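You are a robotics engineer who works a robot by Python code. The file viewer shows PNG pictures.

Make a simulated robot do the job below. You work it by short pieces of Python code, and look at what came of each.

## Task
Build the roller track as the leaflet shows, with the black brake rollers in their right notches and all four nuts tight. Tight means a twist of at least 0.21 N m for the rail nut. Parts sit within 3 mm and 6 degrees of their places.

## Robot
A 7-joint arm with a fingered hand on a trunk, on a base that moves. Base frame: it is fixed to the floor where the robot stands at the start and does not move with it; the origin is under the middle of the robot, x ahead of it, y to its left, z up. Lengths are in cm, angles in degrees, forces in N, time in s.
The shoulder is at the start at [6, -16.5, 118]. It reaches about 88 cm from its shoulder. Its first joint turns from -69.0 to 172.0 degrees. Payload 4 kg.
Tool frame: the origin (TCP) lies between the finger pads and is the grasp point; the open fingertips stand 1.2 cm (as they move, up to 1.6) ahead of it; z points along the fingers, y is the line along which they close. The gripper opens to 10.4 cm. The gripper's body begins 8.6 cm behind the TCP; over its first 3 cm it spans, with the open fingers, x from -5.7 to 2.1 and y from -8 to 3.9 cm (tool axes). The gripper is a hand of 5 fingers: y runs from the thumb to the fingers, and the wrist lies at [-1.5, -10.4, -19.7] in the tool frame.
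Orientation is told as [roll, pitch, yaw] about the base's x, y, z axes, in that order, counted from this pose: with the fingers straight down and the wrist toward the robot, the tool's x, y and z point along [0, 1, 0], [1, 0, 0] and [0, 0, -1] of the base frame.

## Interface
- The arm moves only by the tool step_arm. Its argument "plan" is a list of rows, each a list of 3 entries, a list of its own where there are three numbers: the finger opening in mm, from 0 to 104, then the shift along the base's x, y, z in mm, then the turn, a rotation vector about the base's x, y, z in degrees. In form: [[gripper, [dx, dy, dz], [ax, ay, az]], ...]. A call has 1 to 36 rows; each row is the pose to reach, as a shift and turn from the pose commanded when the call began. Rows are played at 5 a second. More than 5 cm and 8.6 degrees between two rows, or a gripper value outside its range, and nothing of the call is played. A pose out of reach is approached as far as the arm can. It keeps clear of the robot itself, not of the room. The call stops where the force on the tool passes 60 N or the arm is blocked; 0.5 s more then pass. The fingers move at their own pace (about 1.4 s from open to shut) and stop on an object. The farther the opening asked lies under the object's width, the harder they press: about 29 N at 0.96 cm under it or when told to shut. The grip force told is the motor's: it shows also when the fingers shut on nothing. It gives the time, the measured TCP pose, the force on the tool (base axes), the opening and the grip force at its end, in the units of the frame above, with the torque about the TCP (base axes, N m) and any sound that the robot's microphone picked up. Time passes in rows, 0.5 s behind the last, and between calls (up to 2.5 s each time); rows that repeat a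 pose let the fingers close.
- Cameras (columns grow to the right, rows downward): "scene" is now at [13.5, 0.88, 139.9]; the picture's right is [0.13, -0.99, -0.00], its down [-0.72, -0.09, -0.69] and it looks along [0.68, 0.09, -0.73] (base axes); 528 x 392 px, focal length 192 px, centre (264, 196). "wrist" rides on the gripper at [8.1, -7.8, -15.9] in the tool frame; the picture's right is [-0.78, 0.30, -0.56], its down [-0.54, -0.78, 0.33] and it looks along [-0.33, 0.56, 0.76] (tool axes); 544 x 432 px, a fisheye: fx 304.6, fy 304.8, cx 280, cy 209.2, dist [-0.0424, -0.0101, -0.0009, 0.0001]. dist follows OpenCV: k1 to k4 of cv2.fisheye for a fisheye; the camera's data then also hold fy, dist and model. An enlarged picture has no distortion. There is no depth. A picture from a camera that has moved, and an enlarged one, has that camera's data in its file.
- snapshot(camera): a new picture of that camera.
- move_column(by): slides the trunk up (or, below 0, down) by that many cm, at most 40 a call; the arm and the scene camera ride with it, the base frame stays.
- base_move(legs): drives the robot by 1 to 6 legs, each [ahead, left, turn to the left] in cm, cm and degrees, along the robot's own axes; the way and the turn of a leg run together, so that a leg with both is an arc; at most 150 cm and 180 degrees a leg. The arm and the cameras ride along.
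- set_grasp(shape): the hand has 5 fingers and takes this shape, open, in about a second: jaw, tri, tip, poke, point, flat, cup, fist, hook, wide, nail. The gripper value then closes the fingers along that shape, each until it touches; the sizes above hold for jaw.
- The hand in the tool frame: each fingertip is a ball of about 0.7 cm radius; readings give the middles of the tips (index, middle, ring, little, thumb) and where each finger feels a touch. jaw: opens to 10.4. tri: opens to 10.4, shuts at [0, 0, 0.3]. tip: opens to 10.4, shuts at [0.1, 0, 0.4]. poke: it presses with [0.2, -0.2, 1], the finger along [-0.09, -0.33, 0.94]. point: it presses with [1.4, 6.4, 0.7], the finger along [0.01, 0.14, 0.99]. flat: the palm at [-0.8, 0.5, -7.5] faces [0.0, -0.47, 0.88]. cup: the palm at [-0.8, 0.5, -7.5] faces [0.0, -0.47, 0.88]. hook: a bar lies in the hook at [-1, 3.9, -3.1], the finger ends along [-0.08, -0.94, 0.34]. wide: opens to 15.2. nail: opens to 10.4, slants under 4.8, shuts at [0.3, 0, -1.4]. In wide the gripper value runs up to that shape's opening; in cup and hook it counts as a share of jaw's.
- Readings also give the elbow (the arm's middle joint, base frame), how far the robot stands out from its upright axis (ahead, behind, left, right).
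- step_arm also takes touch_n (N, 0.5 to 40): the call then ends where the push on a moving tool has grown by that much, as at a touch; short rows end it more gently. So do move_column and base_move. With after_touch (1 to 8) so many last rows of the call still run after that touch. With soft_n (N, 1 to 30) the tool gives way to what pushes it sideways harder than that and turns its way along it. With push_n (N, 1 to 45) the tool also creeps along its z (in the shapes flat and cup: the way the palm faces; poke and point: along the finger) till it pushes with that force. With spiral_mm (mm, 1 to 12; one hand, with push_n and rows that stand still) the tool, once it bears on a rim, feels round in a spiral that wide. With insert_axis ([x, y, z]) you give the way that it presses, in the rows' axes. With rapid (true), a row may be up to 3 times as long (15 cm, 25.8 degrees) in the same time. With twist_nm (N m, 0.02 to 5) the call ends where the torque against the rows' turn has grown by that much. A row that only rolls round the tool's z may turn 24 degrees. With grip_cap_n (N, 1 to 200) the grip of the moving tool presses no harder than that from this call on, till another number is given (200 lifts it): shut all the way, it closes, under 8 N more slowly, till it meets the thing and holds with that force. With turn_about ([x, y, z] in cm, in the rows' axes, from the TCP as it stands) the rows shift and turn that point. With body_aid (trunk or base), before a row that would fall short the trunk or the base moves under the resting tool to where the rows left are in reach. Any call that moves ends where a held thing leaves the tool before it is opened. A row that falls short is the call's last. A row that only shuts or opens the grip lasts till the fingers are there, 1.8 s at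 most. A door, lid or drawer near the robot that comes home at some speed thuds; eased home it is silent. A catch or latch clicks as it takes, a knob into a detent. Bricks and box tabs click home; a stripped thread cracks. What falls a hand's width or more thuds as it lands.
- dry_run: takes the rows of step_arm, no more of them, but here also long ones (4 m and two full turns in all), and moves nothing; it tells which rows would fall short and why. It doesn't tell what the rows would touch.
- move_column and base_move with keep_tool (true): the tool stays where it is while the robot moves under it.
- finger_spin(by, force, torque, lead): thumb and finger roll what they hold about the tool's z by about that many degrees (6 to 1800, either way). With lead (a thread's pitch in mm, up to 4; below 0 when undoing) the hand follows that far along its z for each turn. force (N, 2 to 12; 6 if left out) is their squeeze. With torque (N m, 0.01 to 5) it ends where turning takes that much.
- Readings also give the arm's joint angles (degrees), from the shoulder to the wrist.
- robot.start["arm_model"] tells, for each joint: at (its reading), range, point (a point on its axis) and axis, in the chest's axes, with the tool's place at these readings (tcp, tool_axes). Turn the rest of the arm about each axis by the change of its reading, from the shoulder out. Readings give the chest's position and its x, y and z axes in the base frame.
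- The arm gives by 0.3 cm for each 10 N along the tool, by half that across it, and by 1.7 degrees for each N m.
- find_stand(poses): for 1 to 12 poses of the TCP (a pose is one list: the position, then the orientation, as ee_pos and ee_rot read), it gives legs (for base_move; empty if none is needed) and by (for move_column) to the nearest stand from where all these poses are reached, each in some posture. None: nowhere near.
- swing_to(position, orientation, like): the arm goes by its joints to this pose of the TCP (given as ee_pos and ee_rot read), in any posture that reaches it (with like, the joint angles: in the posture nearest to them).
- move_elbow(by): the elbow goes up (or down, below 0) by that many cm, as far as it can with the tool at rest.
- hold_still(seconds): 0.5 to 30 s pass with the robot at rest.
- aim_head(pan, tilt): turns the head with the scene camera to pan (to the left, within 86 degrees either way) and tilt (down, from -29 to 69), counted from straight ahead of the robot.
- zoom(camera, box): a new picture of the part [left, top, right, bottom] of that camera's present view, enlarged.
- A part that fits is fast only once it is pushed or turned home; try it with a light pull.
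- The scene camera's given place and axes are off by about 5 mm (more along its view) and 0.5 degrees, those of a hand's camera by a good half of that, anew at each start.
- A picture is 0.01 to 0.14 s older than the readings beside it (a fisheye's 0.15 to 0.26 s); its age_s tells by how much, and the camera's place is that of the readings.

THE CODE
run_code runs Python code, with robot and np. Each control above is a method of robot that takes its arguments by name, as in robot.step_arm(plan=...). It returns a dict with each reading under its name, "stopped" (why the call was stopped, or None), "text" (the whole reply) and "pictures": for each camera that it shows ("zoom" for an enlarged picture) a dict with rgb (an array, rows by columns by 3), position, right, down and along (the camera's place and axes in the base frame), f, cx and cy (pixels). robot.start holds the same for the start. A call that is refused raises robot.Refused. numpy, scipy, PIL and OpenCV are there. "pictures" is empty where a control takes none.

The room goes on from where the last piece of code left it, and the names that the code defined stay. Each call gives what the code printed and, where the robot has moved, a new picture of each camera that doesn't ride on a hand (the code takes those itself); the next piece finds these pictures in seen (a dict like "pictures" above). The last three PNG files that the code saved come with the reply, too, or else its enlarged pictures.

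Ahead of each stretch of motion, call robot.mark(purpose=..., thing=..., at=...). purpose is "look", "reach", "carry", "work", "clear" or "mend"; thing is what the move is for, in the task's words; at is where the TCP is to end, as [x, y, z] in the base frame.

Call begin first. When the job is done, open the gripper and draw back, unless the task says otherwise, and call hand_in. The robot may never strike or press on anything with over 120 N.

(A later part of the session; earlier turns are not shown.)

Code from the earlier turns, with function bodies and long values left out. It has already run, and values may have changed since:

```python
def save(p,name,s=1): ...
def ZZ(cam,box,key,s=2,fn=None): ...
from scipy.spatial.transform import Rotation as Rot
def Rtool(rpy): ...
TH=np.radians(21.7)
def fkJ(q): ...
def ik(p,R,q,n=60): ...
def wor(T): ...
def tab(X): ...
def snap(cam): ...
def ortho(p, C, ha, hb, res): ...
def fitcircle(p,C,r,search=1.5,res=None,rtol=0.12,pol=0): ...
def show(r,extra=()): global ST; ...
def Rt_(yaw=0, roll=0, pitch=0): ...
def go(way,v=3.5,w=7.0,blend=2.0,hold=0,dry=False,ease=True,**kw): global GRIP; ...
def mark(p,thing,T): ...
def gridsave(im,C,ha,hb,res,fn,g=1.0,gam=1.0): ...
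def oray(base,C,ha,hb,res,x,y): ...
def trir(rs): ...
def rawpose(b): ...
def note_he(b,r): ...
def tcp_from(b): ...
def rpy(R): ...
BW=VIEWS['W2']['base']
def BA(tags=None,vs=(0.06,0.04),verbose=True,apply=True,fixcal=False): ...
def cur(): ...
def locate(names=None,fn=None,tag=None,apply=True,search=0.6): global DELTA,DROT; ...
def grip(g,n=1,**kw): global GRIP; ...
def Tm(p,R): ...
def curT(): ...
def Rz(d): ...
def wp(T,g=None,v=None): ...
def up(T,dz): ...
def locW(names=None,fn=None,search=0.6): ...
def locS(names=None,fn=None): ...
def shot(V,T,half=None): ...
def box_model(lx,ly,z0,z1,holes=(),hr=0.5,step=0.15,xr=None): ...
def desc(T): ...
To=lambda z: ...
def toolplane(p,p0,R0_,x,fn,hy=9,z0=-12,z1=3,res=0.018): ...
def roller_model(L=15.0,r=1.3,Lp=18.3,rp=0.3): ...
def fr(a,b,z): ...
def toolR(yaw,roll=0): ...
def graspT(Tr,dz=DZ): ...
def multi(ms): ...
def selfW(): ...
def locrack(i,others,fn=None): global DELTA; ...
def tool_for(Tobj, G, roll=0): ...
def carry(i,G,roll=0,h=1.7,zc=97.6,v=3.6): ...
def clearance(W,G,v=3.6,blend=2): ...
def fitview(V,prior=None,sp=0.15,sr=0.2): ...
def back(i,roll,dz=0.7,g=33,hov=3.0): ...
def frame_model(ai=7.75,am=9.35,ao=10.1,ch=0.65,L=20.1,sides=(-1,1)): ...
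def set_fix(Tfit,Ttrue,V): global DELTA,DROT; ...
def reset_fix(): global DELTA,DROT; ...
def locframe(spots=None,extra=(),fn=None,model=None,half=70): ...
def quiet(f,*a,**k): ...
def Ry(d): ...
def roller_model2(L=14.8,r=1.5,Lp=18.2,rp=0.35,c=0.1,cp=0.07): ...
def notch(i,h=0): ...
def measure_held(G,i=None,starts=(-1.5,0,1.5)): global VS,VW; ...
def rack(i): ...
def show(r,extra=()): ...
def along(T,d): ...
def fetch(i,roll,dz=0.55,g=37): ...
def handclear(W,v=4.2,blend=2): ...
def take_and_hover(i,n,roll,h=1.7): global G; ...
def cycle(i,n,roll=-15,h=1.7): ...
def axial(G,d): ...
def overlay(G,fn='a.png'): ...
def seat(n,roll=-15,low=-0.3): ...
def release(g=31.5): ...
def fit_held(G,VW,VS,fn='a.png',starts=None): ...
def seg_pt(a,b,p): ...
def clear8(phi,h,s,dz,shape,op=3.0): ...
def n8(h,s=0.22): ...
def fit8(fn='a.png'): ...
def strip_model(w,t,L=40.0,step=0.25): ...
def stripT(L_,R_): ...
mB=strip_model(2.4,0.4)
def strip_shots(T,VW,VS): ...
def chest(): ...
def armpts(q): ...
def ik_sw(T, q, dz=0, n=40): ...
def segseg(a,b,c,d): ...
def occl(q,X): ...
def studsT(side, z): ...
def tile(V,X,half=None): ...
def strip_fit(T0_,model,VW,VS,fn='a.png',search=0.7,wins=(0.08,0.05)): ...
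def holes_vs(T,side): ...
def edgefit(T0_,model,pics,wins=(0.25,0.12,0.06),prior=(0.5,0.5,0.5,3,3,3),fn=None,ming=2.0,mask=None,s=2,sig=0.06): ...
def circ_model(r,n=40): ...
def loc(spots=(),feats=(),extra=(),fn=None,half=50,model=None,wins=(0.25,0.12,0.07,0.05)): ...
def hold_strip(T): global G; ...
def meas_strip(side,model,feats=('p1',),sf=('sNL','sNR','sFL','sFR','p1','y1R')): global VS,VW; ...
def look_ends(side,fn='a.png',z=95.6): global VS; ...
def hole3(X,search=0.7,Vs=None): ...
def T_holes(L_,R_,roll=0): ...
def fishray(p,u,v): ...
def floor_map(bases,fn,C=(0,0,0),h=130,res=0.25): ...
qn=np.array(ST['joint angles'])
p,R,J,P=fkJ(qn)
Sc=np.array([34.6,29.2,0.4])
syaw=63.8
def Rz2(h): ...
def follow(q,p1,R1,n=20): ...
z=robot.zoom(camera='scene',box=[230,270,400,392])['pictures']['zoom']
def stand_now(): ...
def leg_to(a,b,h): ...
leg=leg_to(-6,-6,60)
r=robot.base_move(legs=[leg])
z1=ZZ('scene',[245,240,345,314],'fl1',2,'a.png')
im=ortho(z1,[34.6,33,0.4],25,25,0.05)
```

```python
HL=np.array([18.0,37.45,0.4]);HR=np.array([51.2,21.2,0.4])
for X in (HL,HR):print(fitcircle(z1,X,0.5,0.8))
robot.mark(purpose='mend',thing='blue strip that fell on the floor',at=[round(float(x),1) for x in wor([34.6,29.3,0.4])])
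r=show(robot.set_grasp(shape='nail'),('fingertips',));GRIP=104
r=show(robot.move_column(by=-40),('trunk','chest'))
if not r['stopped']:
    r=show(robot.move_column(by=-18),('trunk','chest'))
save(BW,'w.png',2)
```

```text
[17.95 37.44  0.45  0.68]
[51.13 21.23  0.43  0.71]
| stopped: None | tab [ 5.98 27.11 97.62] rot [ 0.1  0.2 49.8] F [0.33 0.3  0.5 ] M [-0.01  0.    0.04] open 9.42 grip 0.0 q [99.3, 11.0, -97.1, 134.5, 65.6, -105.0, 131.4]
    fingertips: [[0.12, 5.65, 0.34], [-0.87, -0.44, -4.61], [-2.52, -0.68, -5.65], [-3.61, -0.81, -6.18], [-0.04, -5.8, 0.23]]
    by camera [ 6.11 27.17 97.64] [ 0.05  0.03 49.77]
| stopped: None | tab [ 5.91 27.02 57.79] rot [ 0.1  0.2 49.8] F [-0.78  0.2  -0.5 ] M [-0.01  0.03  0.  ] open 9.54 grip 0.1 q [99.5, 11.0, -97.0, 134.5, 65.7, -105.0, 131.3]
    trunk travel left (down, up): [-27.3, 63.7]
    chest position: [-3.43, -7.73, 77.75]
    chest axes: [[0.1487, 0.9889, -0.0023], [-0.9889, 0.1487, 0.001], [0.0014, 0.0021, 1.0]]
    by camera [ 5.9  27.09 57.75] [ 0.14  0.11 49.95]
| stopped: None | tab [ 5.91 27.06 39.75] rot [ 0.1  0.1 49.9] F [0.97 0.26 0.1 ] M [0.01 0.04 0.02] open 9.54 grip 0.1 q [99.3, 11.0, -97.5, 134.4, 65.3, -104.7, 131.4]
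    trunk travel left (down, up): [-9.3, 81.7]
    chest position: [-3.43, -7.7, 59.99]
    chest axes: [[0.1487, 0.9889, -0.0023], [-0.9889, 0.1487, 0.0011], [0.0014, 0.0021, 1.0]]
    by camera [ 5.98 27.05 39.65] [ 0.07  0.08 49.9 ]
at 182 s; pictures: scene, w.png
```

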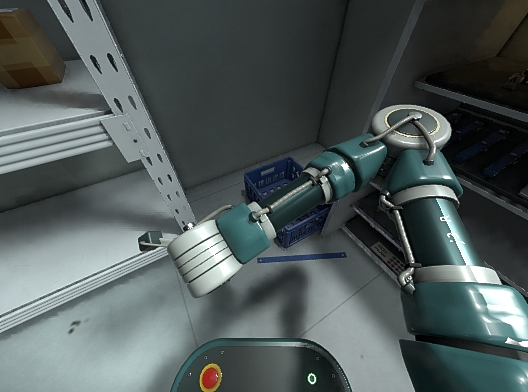

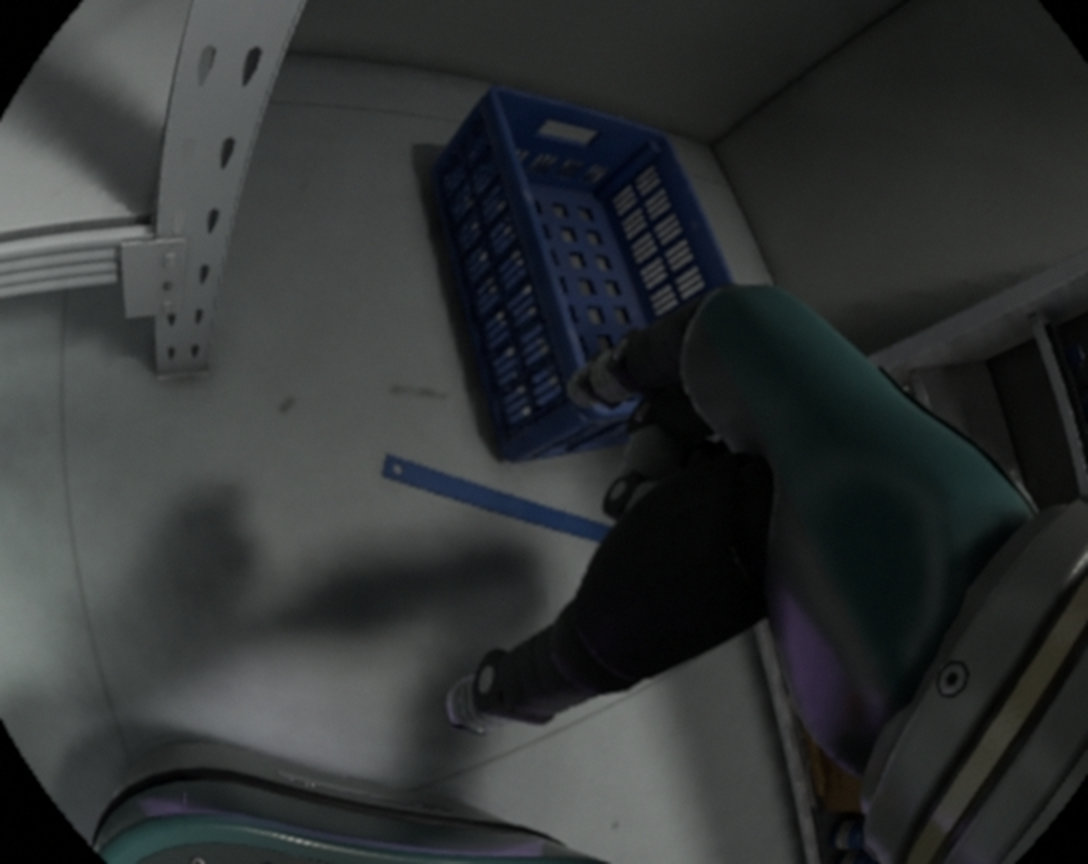

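```python
I3=(np.eye(3),np.zeros(3))
def selfS():
    b=snap('scene');b['adj']=I3;return {'base':b,'fix':I3}
VS=selfS();VW=selfW()
res={}
for nm,X in (('L',HL),('R',HR)):
    q=tile(VS,X);res[nm]=fitcircle(q,X,0.5,0.8);print(nm,res[nm])
q=tile(VW,HL);print('wrist L',fitcircle(q,HL,0.5,0.8))
HL=np.r_[res['L'][:2],0.4];HR=np.r_[res['R'][:2],0.4];print(np.linalg.norm(HL-HR))
TS=stripT(HL,HR);print(desc(TS))
pics=[tile(VS,(TS@[0,y,0,1])[:3]) for y in (14,0,-14)]
TS2=edgefit(TS,mB,pics,wins=(0.2,0.1),prior=(0.1,0.1,0.01,0.01,0.01,0.3),fn='a.png',s=1);print(desc(TS2))
yawS=np.degrees(np.arctan2(TS2[1,0],TS2[0,0]));print(yawS)
way=[([30,24,16],Rt_(yawS),40),(np.r_[TS2[:2,3],4.0],Rt_(yawS),36)]
go(way,dry=True)
z=ZZ('scene',[330,60,528,300],'fl2',2,'b.png')
```

```text
L [17.93 37.44  0.43  0.78]
R [51.09 21.2   0.4   0.54]
wrist L [17.93 37.53  0.41  0.83]
36.918953452738506
[34.51 29.32  0.4   0.    0.   63.92]
edgefit x [ 0.08 -0.03 -0.    0.    0.    0.02] sd [0.01 0.01 0.01 0.01 0.01 0.02] inl 557 / 1202
[34.57 29.38  0.4   0.    0.   63.93]
63.93284731044181
16 every row is in reach
fingertips at the last pose, as now bent (base frame): [[21.8, 45.6, 3.6], [22.2, 39.7, 8.6], [23.8, 39.3, 9.5], [24.8, 39.1, 10.1], [20.9, 34.2, 3.7]]
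at 186 s; pictures: scene, a.png, b.png
```

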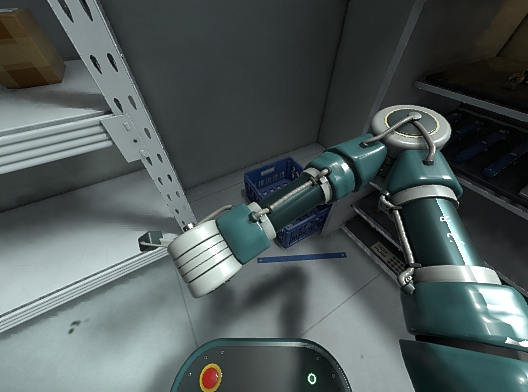

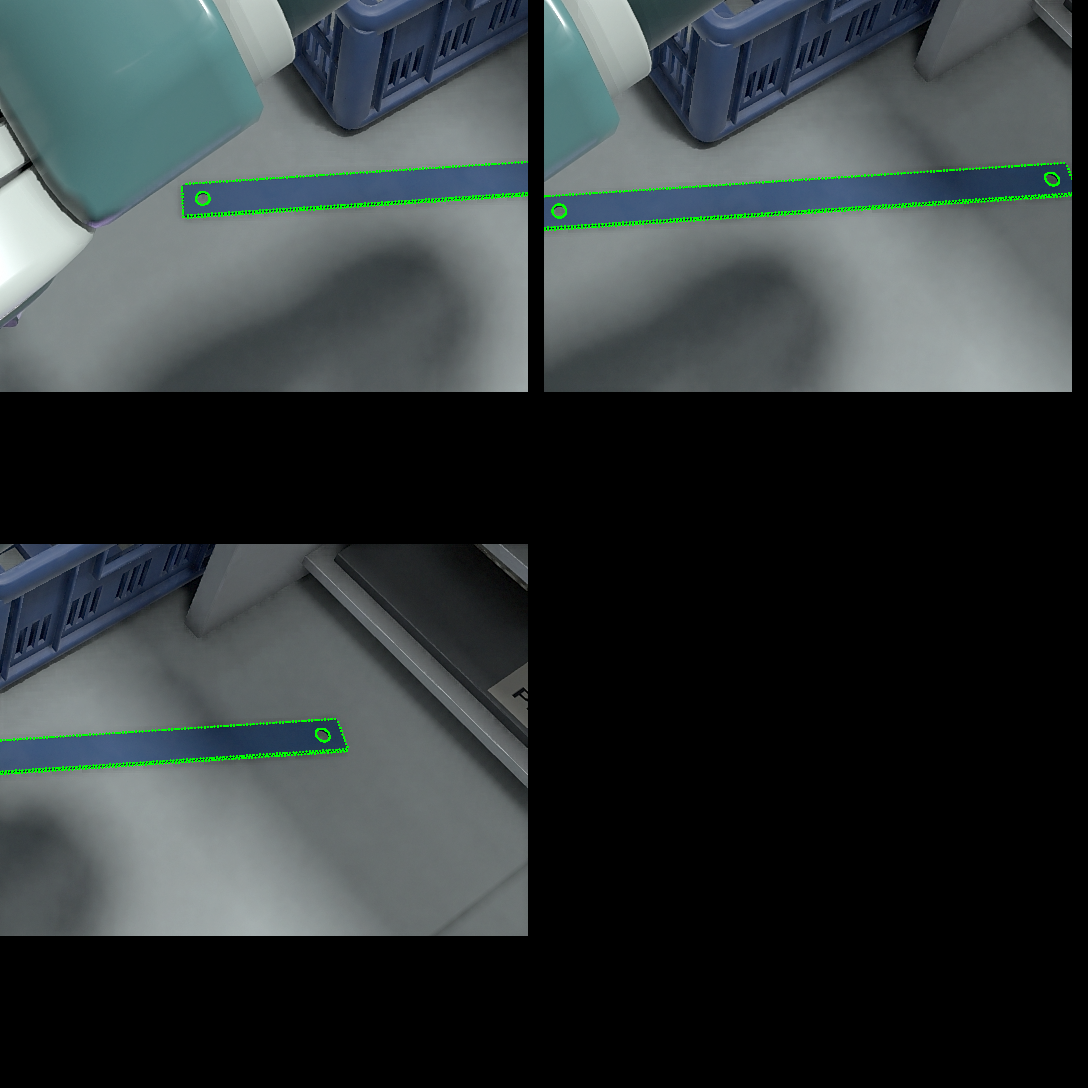

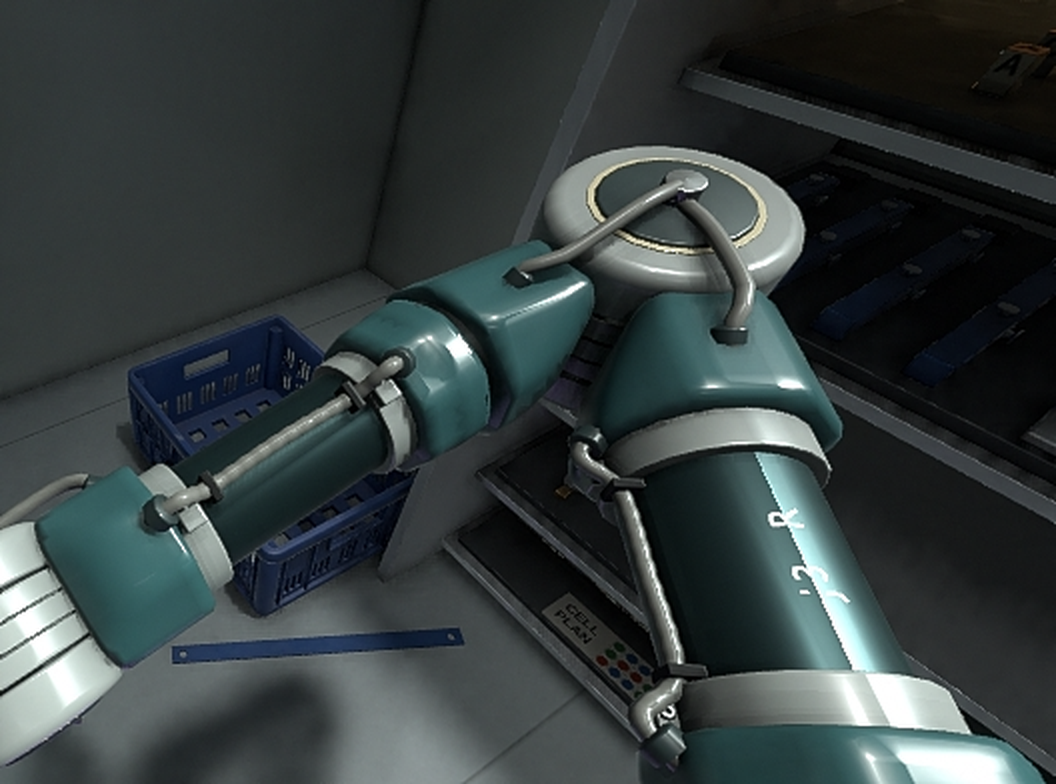

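```python
TSF=TS2.copy()
mark('mend','blue strip that fell on the floor',np.r_[TSF[:2,3],0.8])
way=[([31.5,24.5,17],Rt_(yawS),38),(np.r_[TSF[:2,3],3.5],Rt_(yawS),34,2.5)]
r=go(way,hold=2,grip_cap_n=5);print(r['fingertips'],r['elbow'])
VW=selfW();save(BW,'w.png',2)
q=tile(VW,cur()[0]+[0,0,-1.5],60);save(q,'a.png',2)
```

```text
| stopped: None | tab [34.57 29.48  3.29] rot [ 0.  -0.1 63.7] F [-0.06  0.13  0.4 ] M [-0.   -0.03  0.  ] open 3.53 grip 0.1 q [64.1, 41.1, -121.6, 87.1, 5.9, -37.4, 105.5]
    mean force: [-0.02, -0.06, 0.17]
    joints allow a turn about the tool's z of: [170.0, -140.0]
    by camera [34.55 29.51  3.27] [ 0.01 -0.09 63.83]
[[0.17, 2.41, -1.39], [-0.88, -0.22, -4.7], [-2.52, -0.73, -5.51], [-3.67, -0.76, -6.16], [0.14, -2.51, -1.52]] [37.84, 15.68, 47.25]
at 191 s; pictures: scene, w.png, a.png
```

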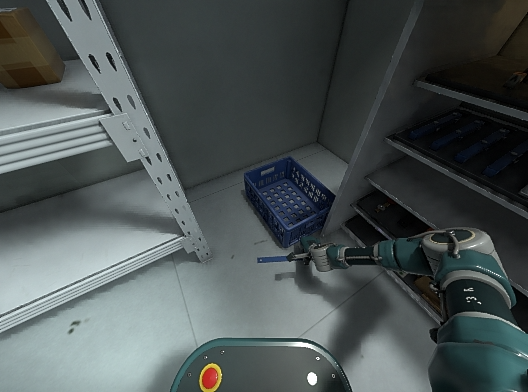

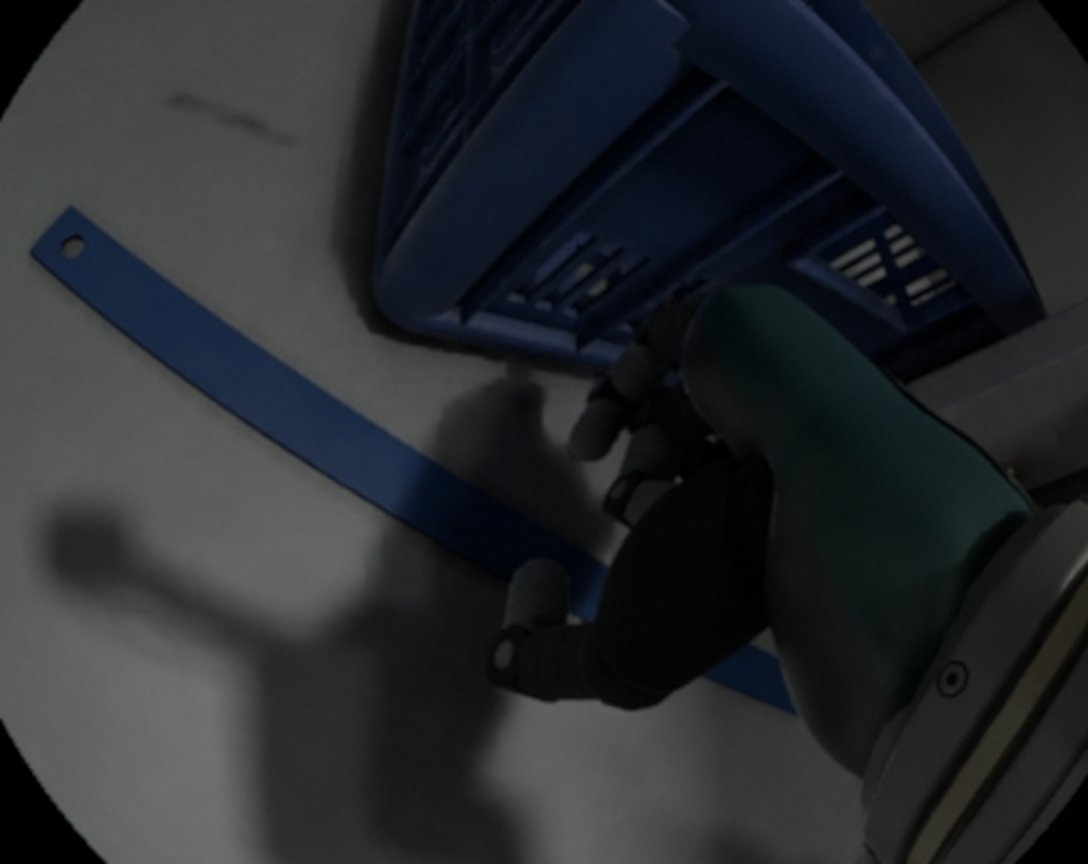

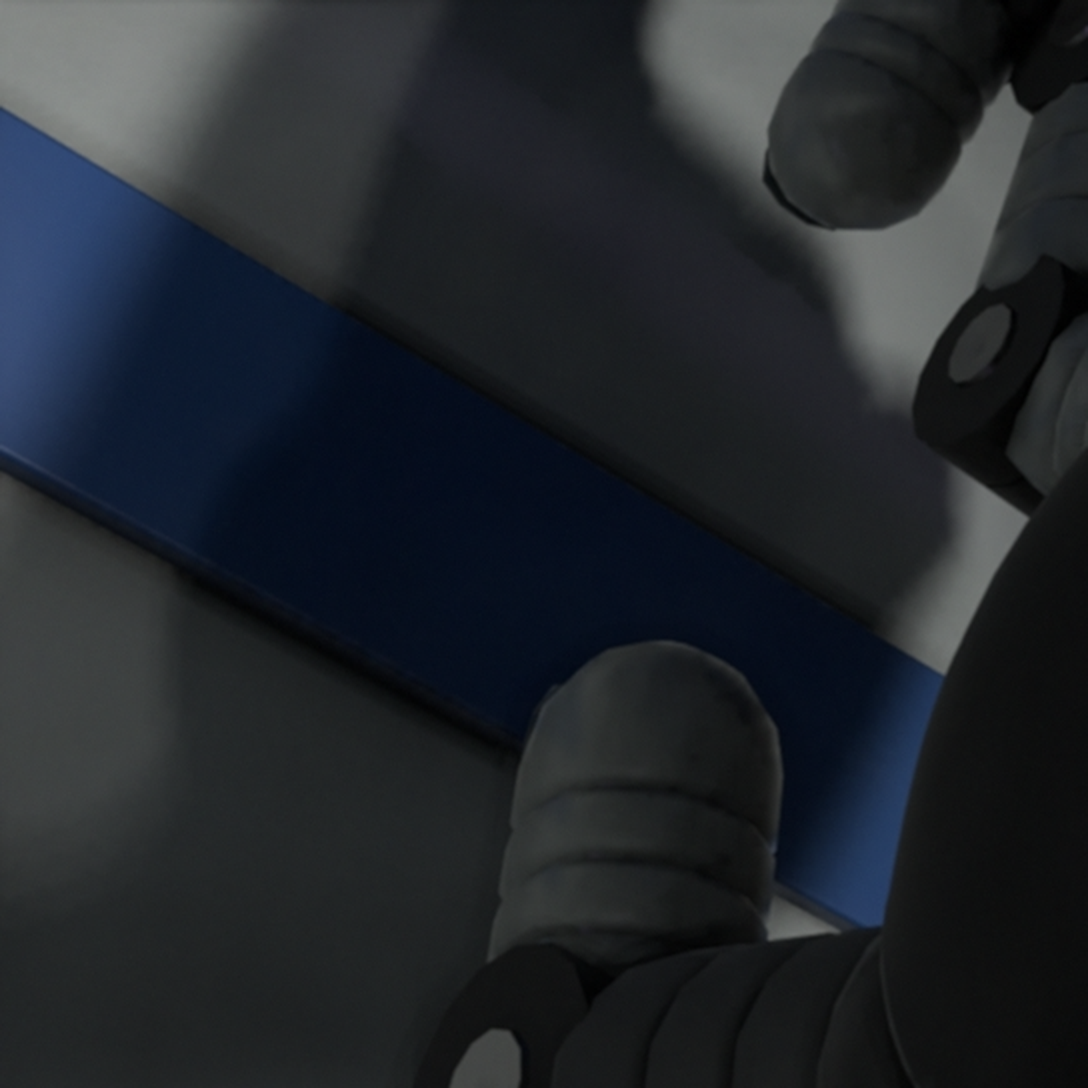

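```python
VS=selfS();VW=selfW()
X=(TSF@[0,18.5,0,1])[:3]
for V in (VW,VS):
    q=tile(V,X);print(fitcircle(q,X,0.5,0.8))
print(hole3(X))
pics=[tile(VW,(TSF@[0,y,0,1])[:3],h) for y,h in ((18.5,36),(12,50),(4,55),(-8,40))]
T3=edgefit(TSF,mB,pics,wins=(0.25,0.12,0.07),prior=(0.2,0.2,0.01,0.01,0.01,0.5),fn='a.png',s=1);print(desc(T3))
print('strip in tool',(np.linalg.inv(curT())@T3)[:3,3],cur()[0])
```

```text
[17.98 37.53  0.49  0.92]
[17.94 37.43  0.43  0.61]
[17.98 37.53  0.49  0.92]
[17.94 37.43  0.43  0.65]
(array([17.96, 37.49,  0.38]), 0.049)
edgefit x [ 0.06 -0.03 -0.   -0.    0.    0.02] sd [0.01 0.02 0.01 0.01 0.01 0.03] inl 199 / 327
[34.63 29.42  0.4  -0.    0.   63.95]
strip in tool [-0.09 -0.04  2.88] [34.56 29.49  3.28]
at 191 s; pictures: a.png
```

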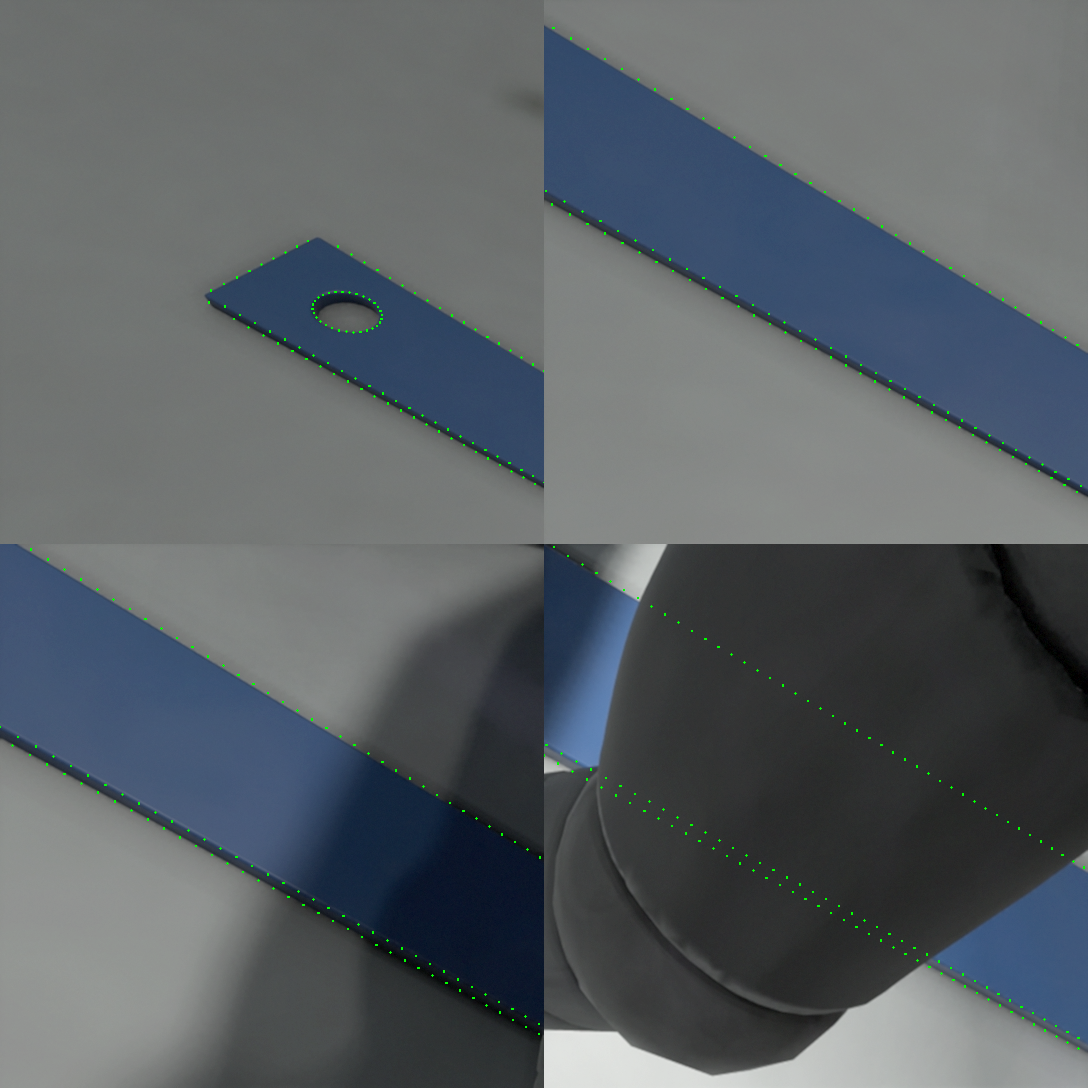

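```python
TSF=T3.copy();Rg=Rt_(63.95)
pg=TSF[:3,3]-tab(Rg@[0.18,-0.05,0]);pg[2]=-0.15
mark('mend','blue strip on the floor: nail pinch at its middle',pg)
r=go([(pg,Rg,34)],v=1.2,blend=1.5)
r=robot.step_arm(plan=[[34,[0,0,0],[0,0,0]]]*5,push_n=3);show(r,('fingertips',))
VW=selfW();q=tile(VW,cur()[0]+[0,0,1],55);save({'rgb':255*(q['rgb']/255.)**0.55},'a.png',2)
print('strip in tool',(np.linalg.inv(curT())@TSF)[:3,3])
```

```text
| stopped: None | tab [34.89 29.34  0.03] rot [ 0.  -0.1 63.7] F [ 0.3  -0.87  0.8 ] M [0. 0. 0.] open 3.53 grip 0.0 q [60.0, 38.2, -121.1, 79.9, 2.1, -34.3, 108.9]
    joints allow a turn about the tool's z of: [140.0, -110.0]
    by camera [34.94 29.41  0.04] [-0.04 -0.04 63.78]
| stopped: None | tab [34.86 29.31 -0.5 ] rot [ 0.   0.  63.7] F [ 0.07 -0.35  0.4 ] M [-0.   -0.01 -0.01] open 3.53 grip 0.0 q [59.0, 37.7, -120.7, 78.7, 1.6, -33.8, 109.2]
    mean force: [0.01, 0.14, -0.16]
    fingertips: [[0.17, 2.41, -1.39], [-0.88, -0.22, -4.7], [-2.52, -0.73, -5.51], [-3.67, -0.76, -6.16], [0.14, -2.51, -1.52]]
    joints allow a turn about the tool's z of: [140.0, -110.0]
    by camera [34.86 29.32 -0.51] [ 0.04 -0.1  63.81]
strip in tool [ 0.26 -0.01 -0.9 ]
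at 194 s; pictures: scene, a.png
```

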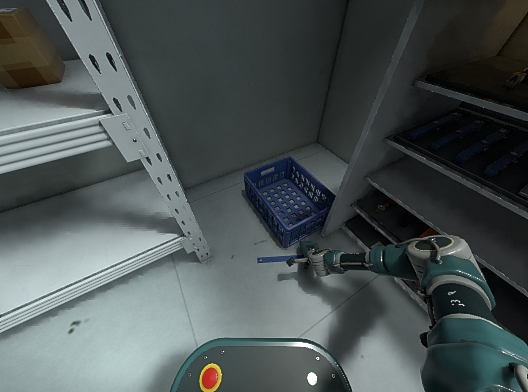

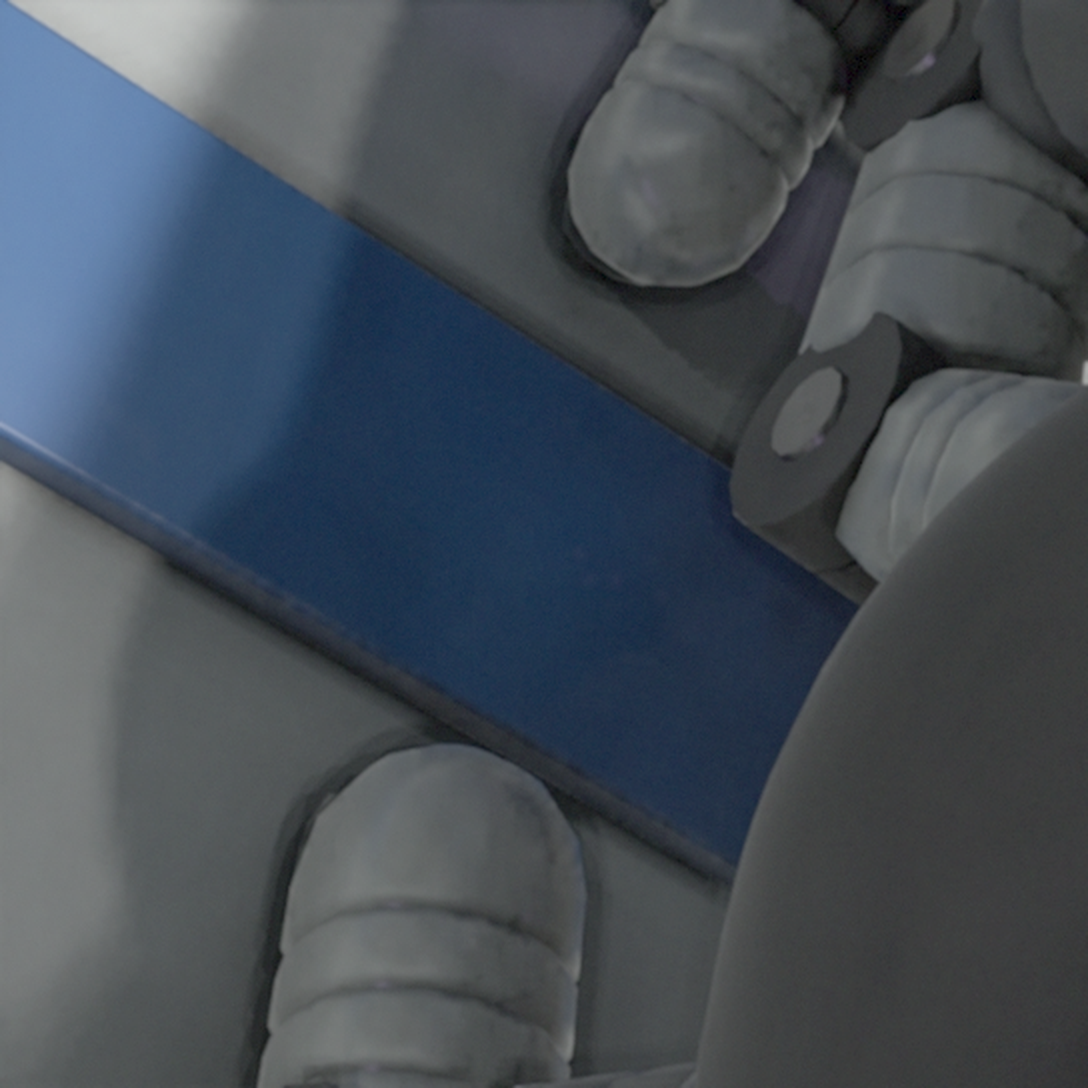

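```python
r=robot.step_arm(plan=[[34,[0,0,0],[0,0,0]]]*6,push_n=3);show(r,('fingertips','touch'))
VW=selfW();q=tile(VW,cur()[0]+[0,0,1],55);save({'rgb':255*(q['rgb']/255.)**0.55},'a.png',2)
print('strip in tool',(np.linalg.inv(curT())@TSF)[:3,3])
```

```text
| stopped: None | tab [34.9  29.25 -0.7 ] rot [ 0.1 -0.3 63.8] F [ 1.1  -0.76  5.8 ] M [ 0.04 -0.01 -0.03] open 3.38 grip 0.0 q [58.6, 37.6, -120.3, 78.3, 1.1, -33.7, 109.5]
    mean force: [0.6, -0.07, 2.5]
    fingertips: [[0.17, 2.41, -1.39], [-0.88, -0.22, -4.7], [-2.52, -0.73, -5.51], [-3.67, -0.76, -6.16], [0.12, -2.49, -1.51]]
    touch: [[0.59, 2.04, -0.68], -, -, -, [0.1, -2.39, -0.75]]
    joints allow a turn about the tool's z of: [130.0, -110.0]
    by camera [34.98 29.44 -0.7 ] [ 0.14 -0.3  63.76]
strip in tool [ 0.32 -0.07 -1.1 ]
at 196 s; pictures: scene, a.png
```

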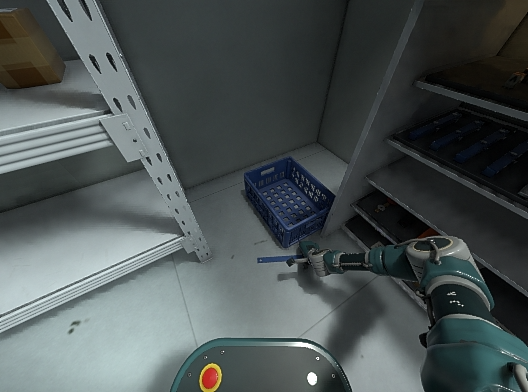

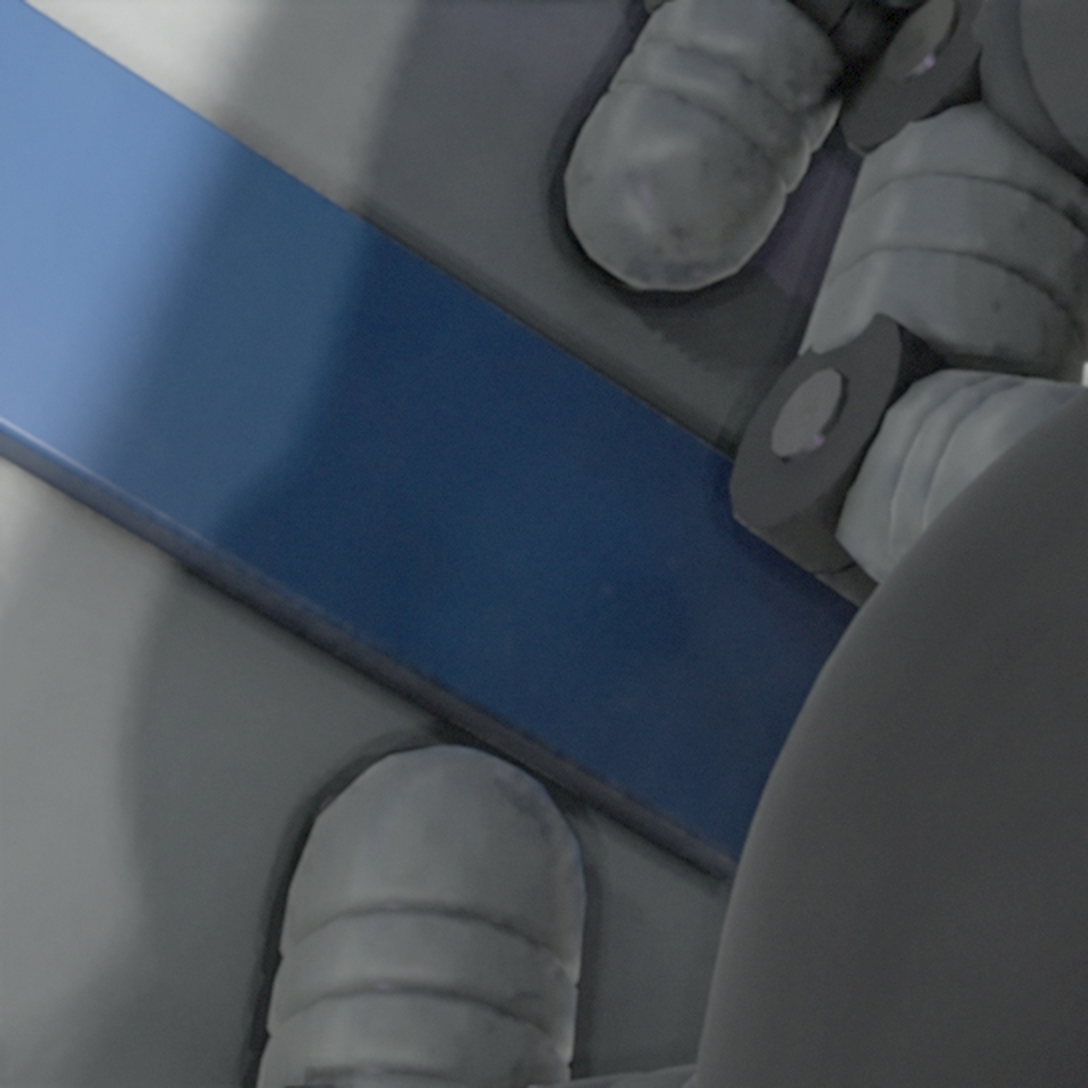

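```python
r=robot.step_arm(plan=[[0,[0,0,0],[0,0,0]]]*3,push_n=3,grip_cap_n=5);GRIP=0;show(r,('fingertips','touch'))
VW=selfW();q=tile(VW,cur()[0]+[0,0,1],55);save({'rgb':255*(q['rgb']/255.)**0.55},'a.png',2)
pics=[tile(VW,(TSF@[0,y,0,1])[:3],h) for y,h in ((18.5,36),(12,50),(4,55))]
T3=edgefit(TSF,mB,pics,wins=(0.3,0.12,0.07),prior=(0.2,0.2,0.1,0.1,3,1),fn='b.png',s=1);print(desc(T3))
print('strip in tool',(np.linalg.inv(curT())@T3)[:3,3])
```

```text
| stopped: None | tab [34.85 29.24 -0.67] rot [ 0.1 -0.2 63.9] F [0.3  0.74 1.1 ] M [-0.03  0.    0.  ] open 1.94 grip 4.6 q [58.8, 37.7, -120.4, 78.4, 1.3, -33.7, 109.3]
    mean force: [-0.14, 1.07, 2.43]
    fingertips: [[0.3, 1.62, -1.29], [-0.88, -0.22, -4.7], [-2.52, -0.73, -5.51], [-3.67, -0.76, -6.16], [0.24, -1.89, -1.51]]
    touch: [[0.22, 1.15, -0.88], -, -, -, [0.11, -1.23, -1.05]]
    joints allow a turn about the tool's z of: [140.0, -110.0]
    by camera [34.94 29.42 -0.66] [ 0.13 -0.2  63.82]
edgefit x [-0.19 -0.08  0.03  0.   -5.77  0.08] sd [0.04 0.07 0.08 0.1  1.02 0.07] inl 171 / 187
[34.61 29.21  0.42 -0.   -5.77 64.03]
strip in tool [ 0.2  -0.23 -1.09]
at 197 s; pictures: scene, a.png, b.png
```

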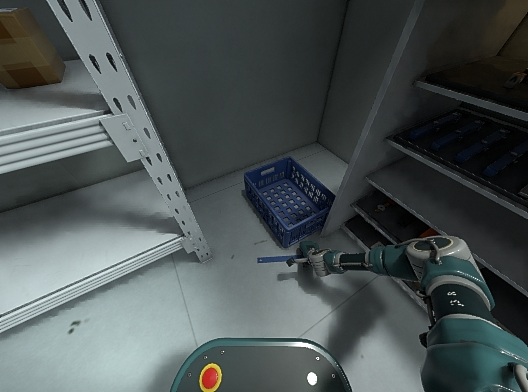

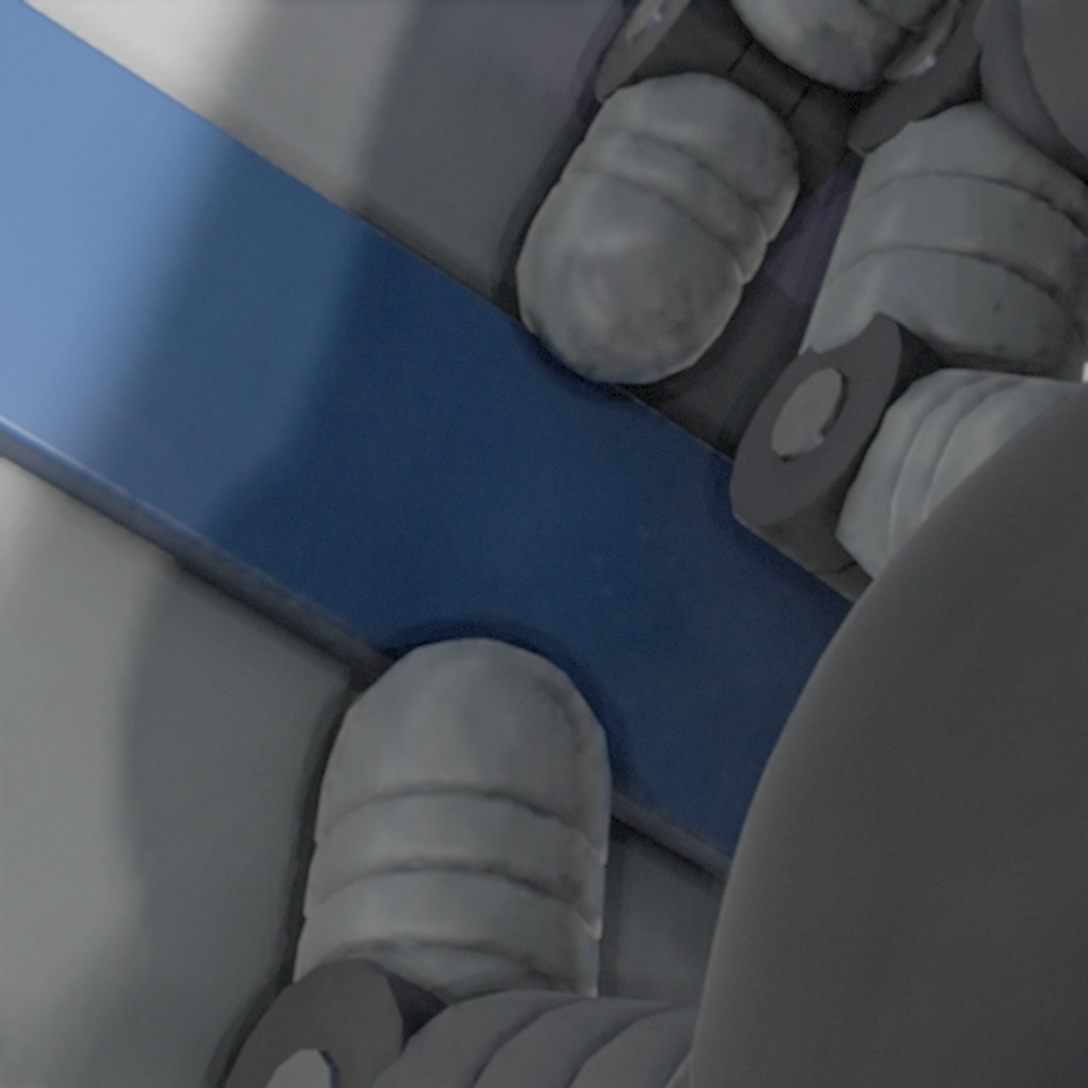

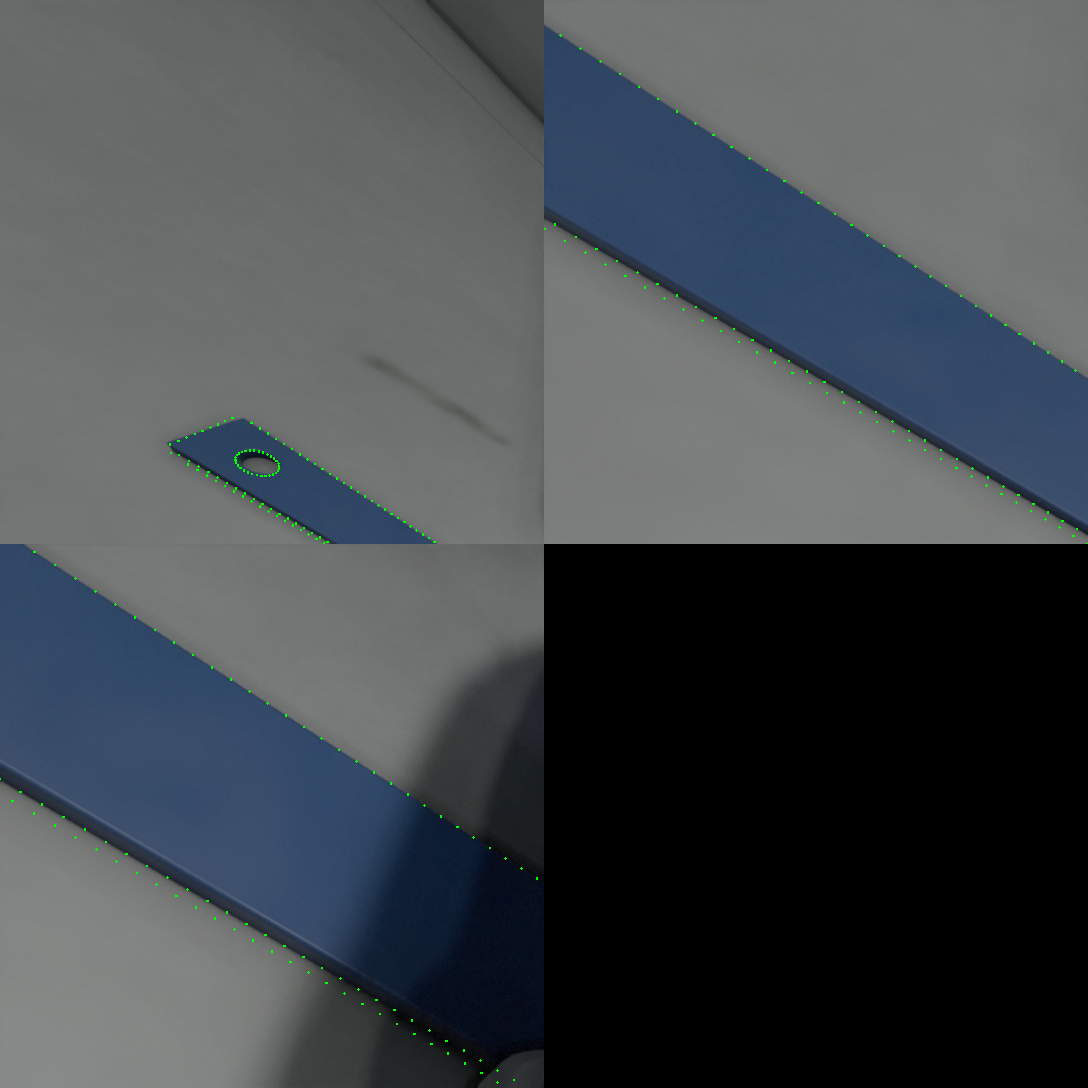

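```python
p0,Rc=cur();mark('mend','blue strip: lift off the floor',p0+[0,0,2])
r=robot.step_arm(plan=[[0,[0,0,z],[0,0,0]] for z in (4,10,16,20,20,20)]);show(r,('fingertips','touch'))
def held_fit(Tg,model=mB,fn='b.png',ys=((18.5,36),(12,50),(4,55)),wins=(0.5,0.25,0.12,0.07)):
    VW=selfW();pics=[q for q in [tile(VW,(Tg@[0,y,0,1])[:3],h) for y,h in ys] if q is not None]
    T=edgefit(Tg,model,pics,wins=wins,prior=(0.1,0.1,0.1,2,4,2),fn=fn,s=1);print(desc(T));hold_strip(T);return T
Tg=TSF.copy();Tg[:3,3]+=cur()[0]-p0
VW=selfW();q=tile(VW,cur()[0]+[0,0,1],55);save({'rgb':255*(q['rgb']/255.)**0.55},'a.png',2);save({'rgb':255*(BW['rgb']/255.)**0.6},'w.png',2)
T3=held_fit(Tg)
```

```text
| stopped: None | tab [34.91 29.31  1.16] rot [ 0.  -0.1 63.8] F [ 0.39  0.71 -1.1 ] M [0.   0.01 0.04] open 1.81 grip 5.0 q [61.1, 39.6, -120.7, 82.5, 3.6, -35.3, 107.1]
    mean force: [-0.34, 0.06, -0.33]
    fingertips: [[0.3, 1.62, -1.29], [-0.89, -0.14, -5.63], [-2.59, -0.5, -6.34], [-3.68, -0.6, -6.88], [0.35, -1.75, -1.51]]
    touch: [[-0.22, 1.03, -0.79], -, -, -, [-0.07, -1.35, -0.63]]
    joints allow a turn about the tool's z of: [150.0, -120.0]
    by camera [34.83 29.38  1.23] [-0.03 -0.08 63.79]
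edgefit x [-0.09 -0.02 -0.04 -2.02 -1.06  1.39] sd [0.04 0.09 0.09 0.44 1.25 0.19] inl 135 / 155
[34.58 29.34  2.22 -2.03 -1.04 65.35]
in hand [ 0.26 -0.13 -1.02] [-2.01 -0.95  1.56]
at 198 s; pictures: scene, a.png, w.png, b.png
```

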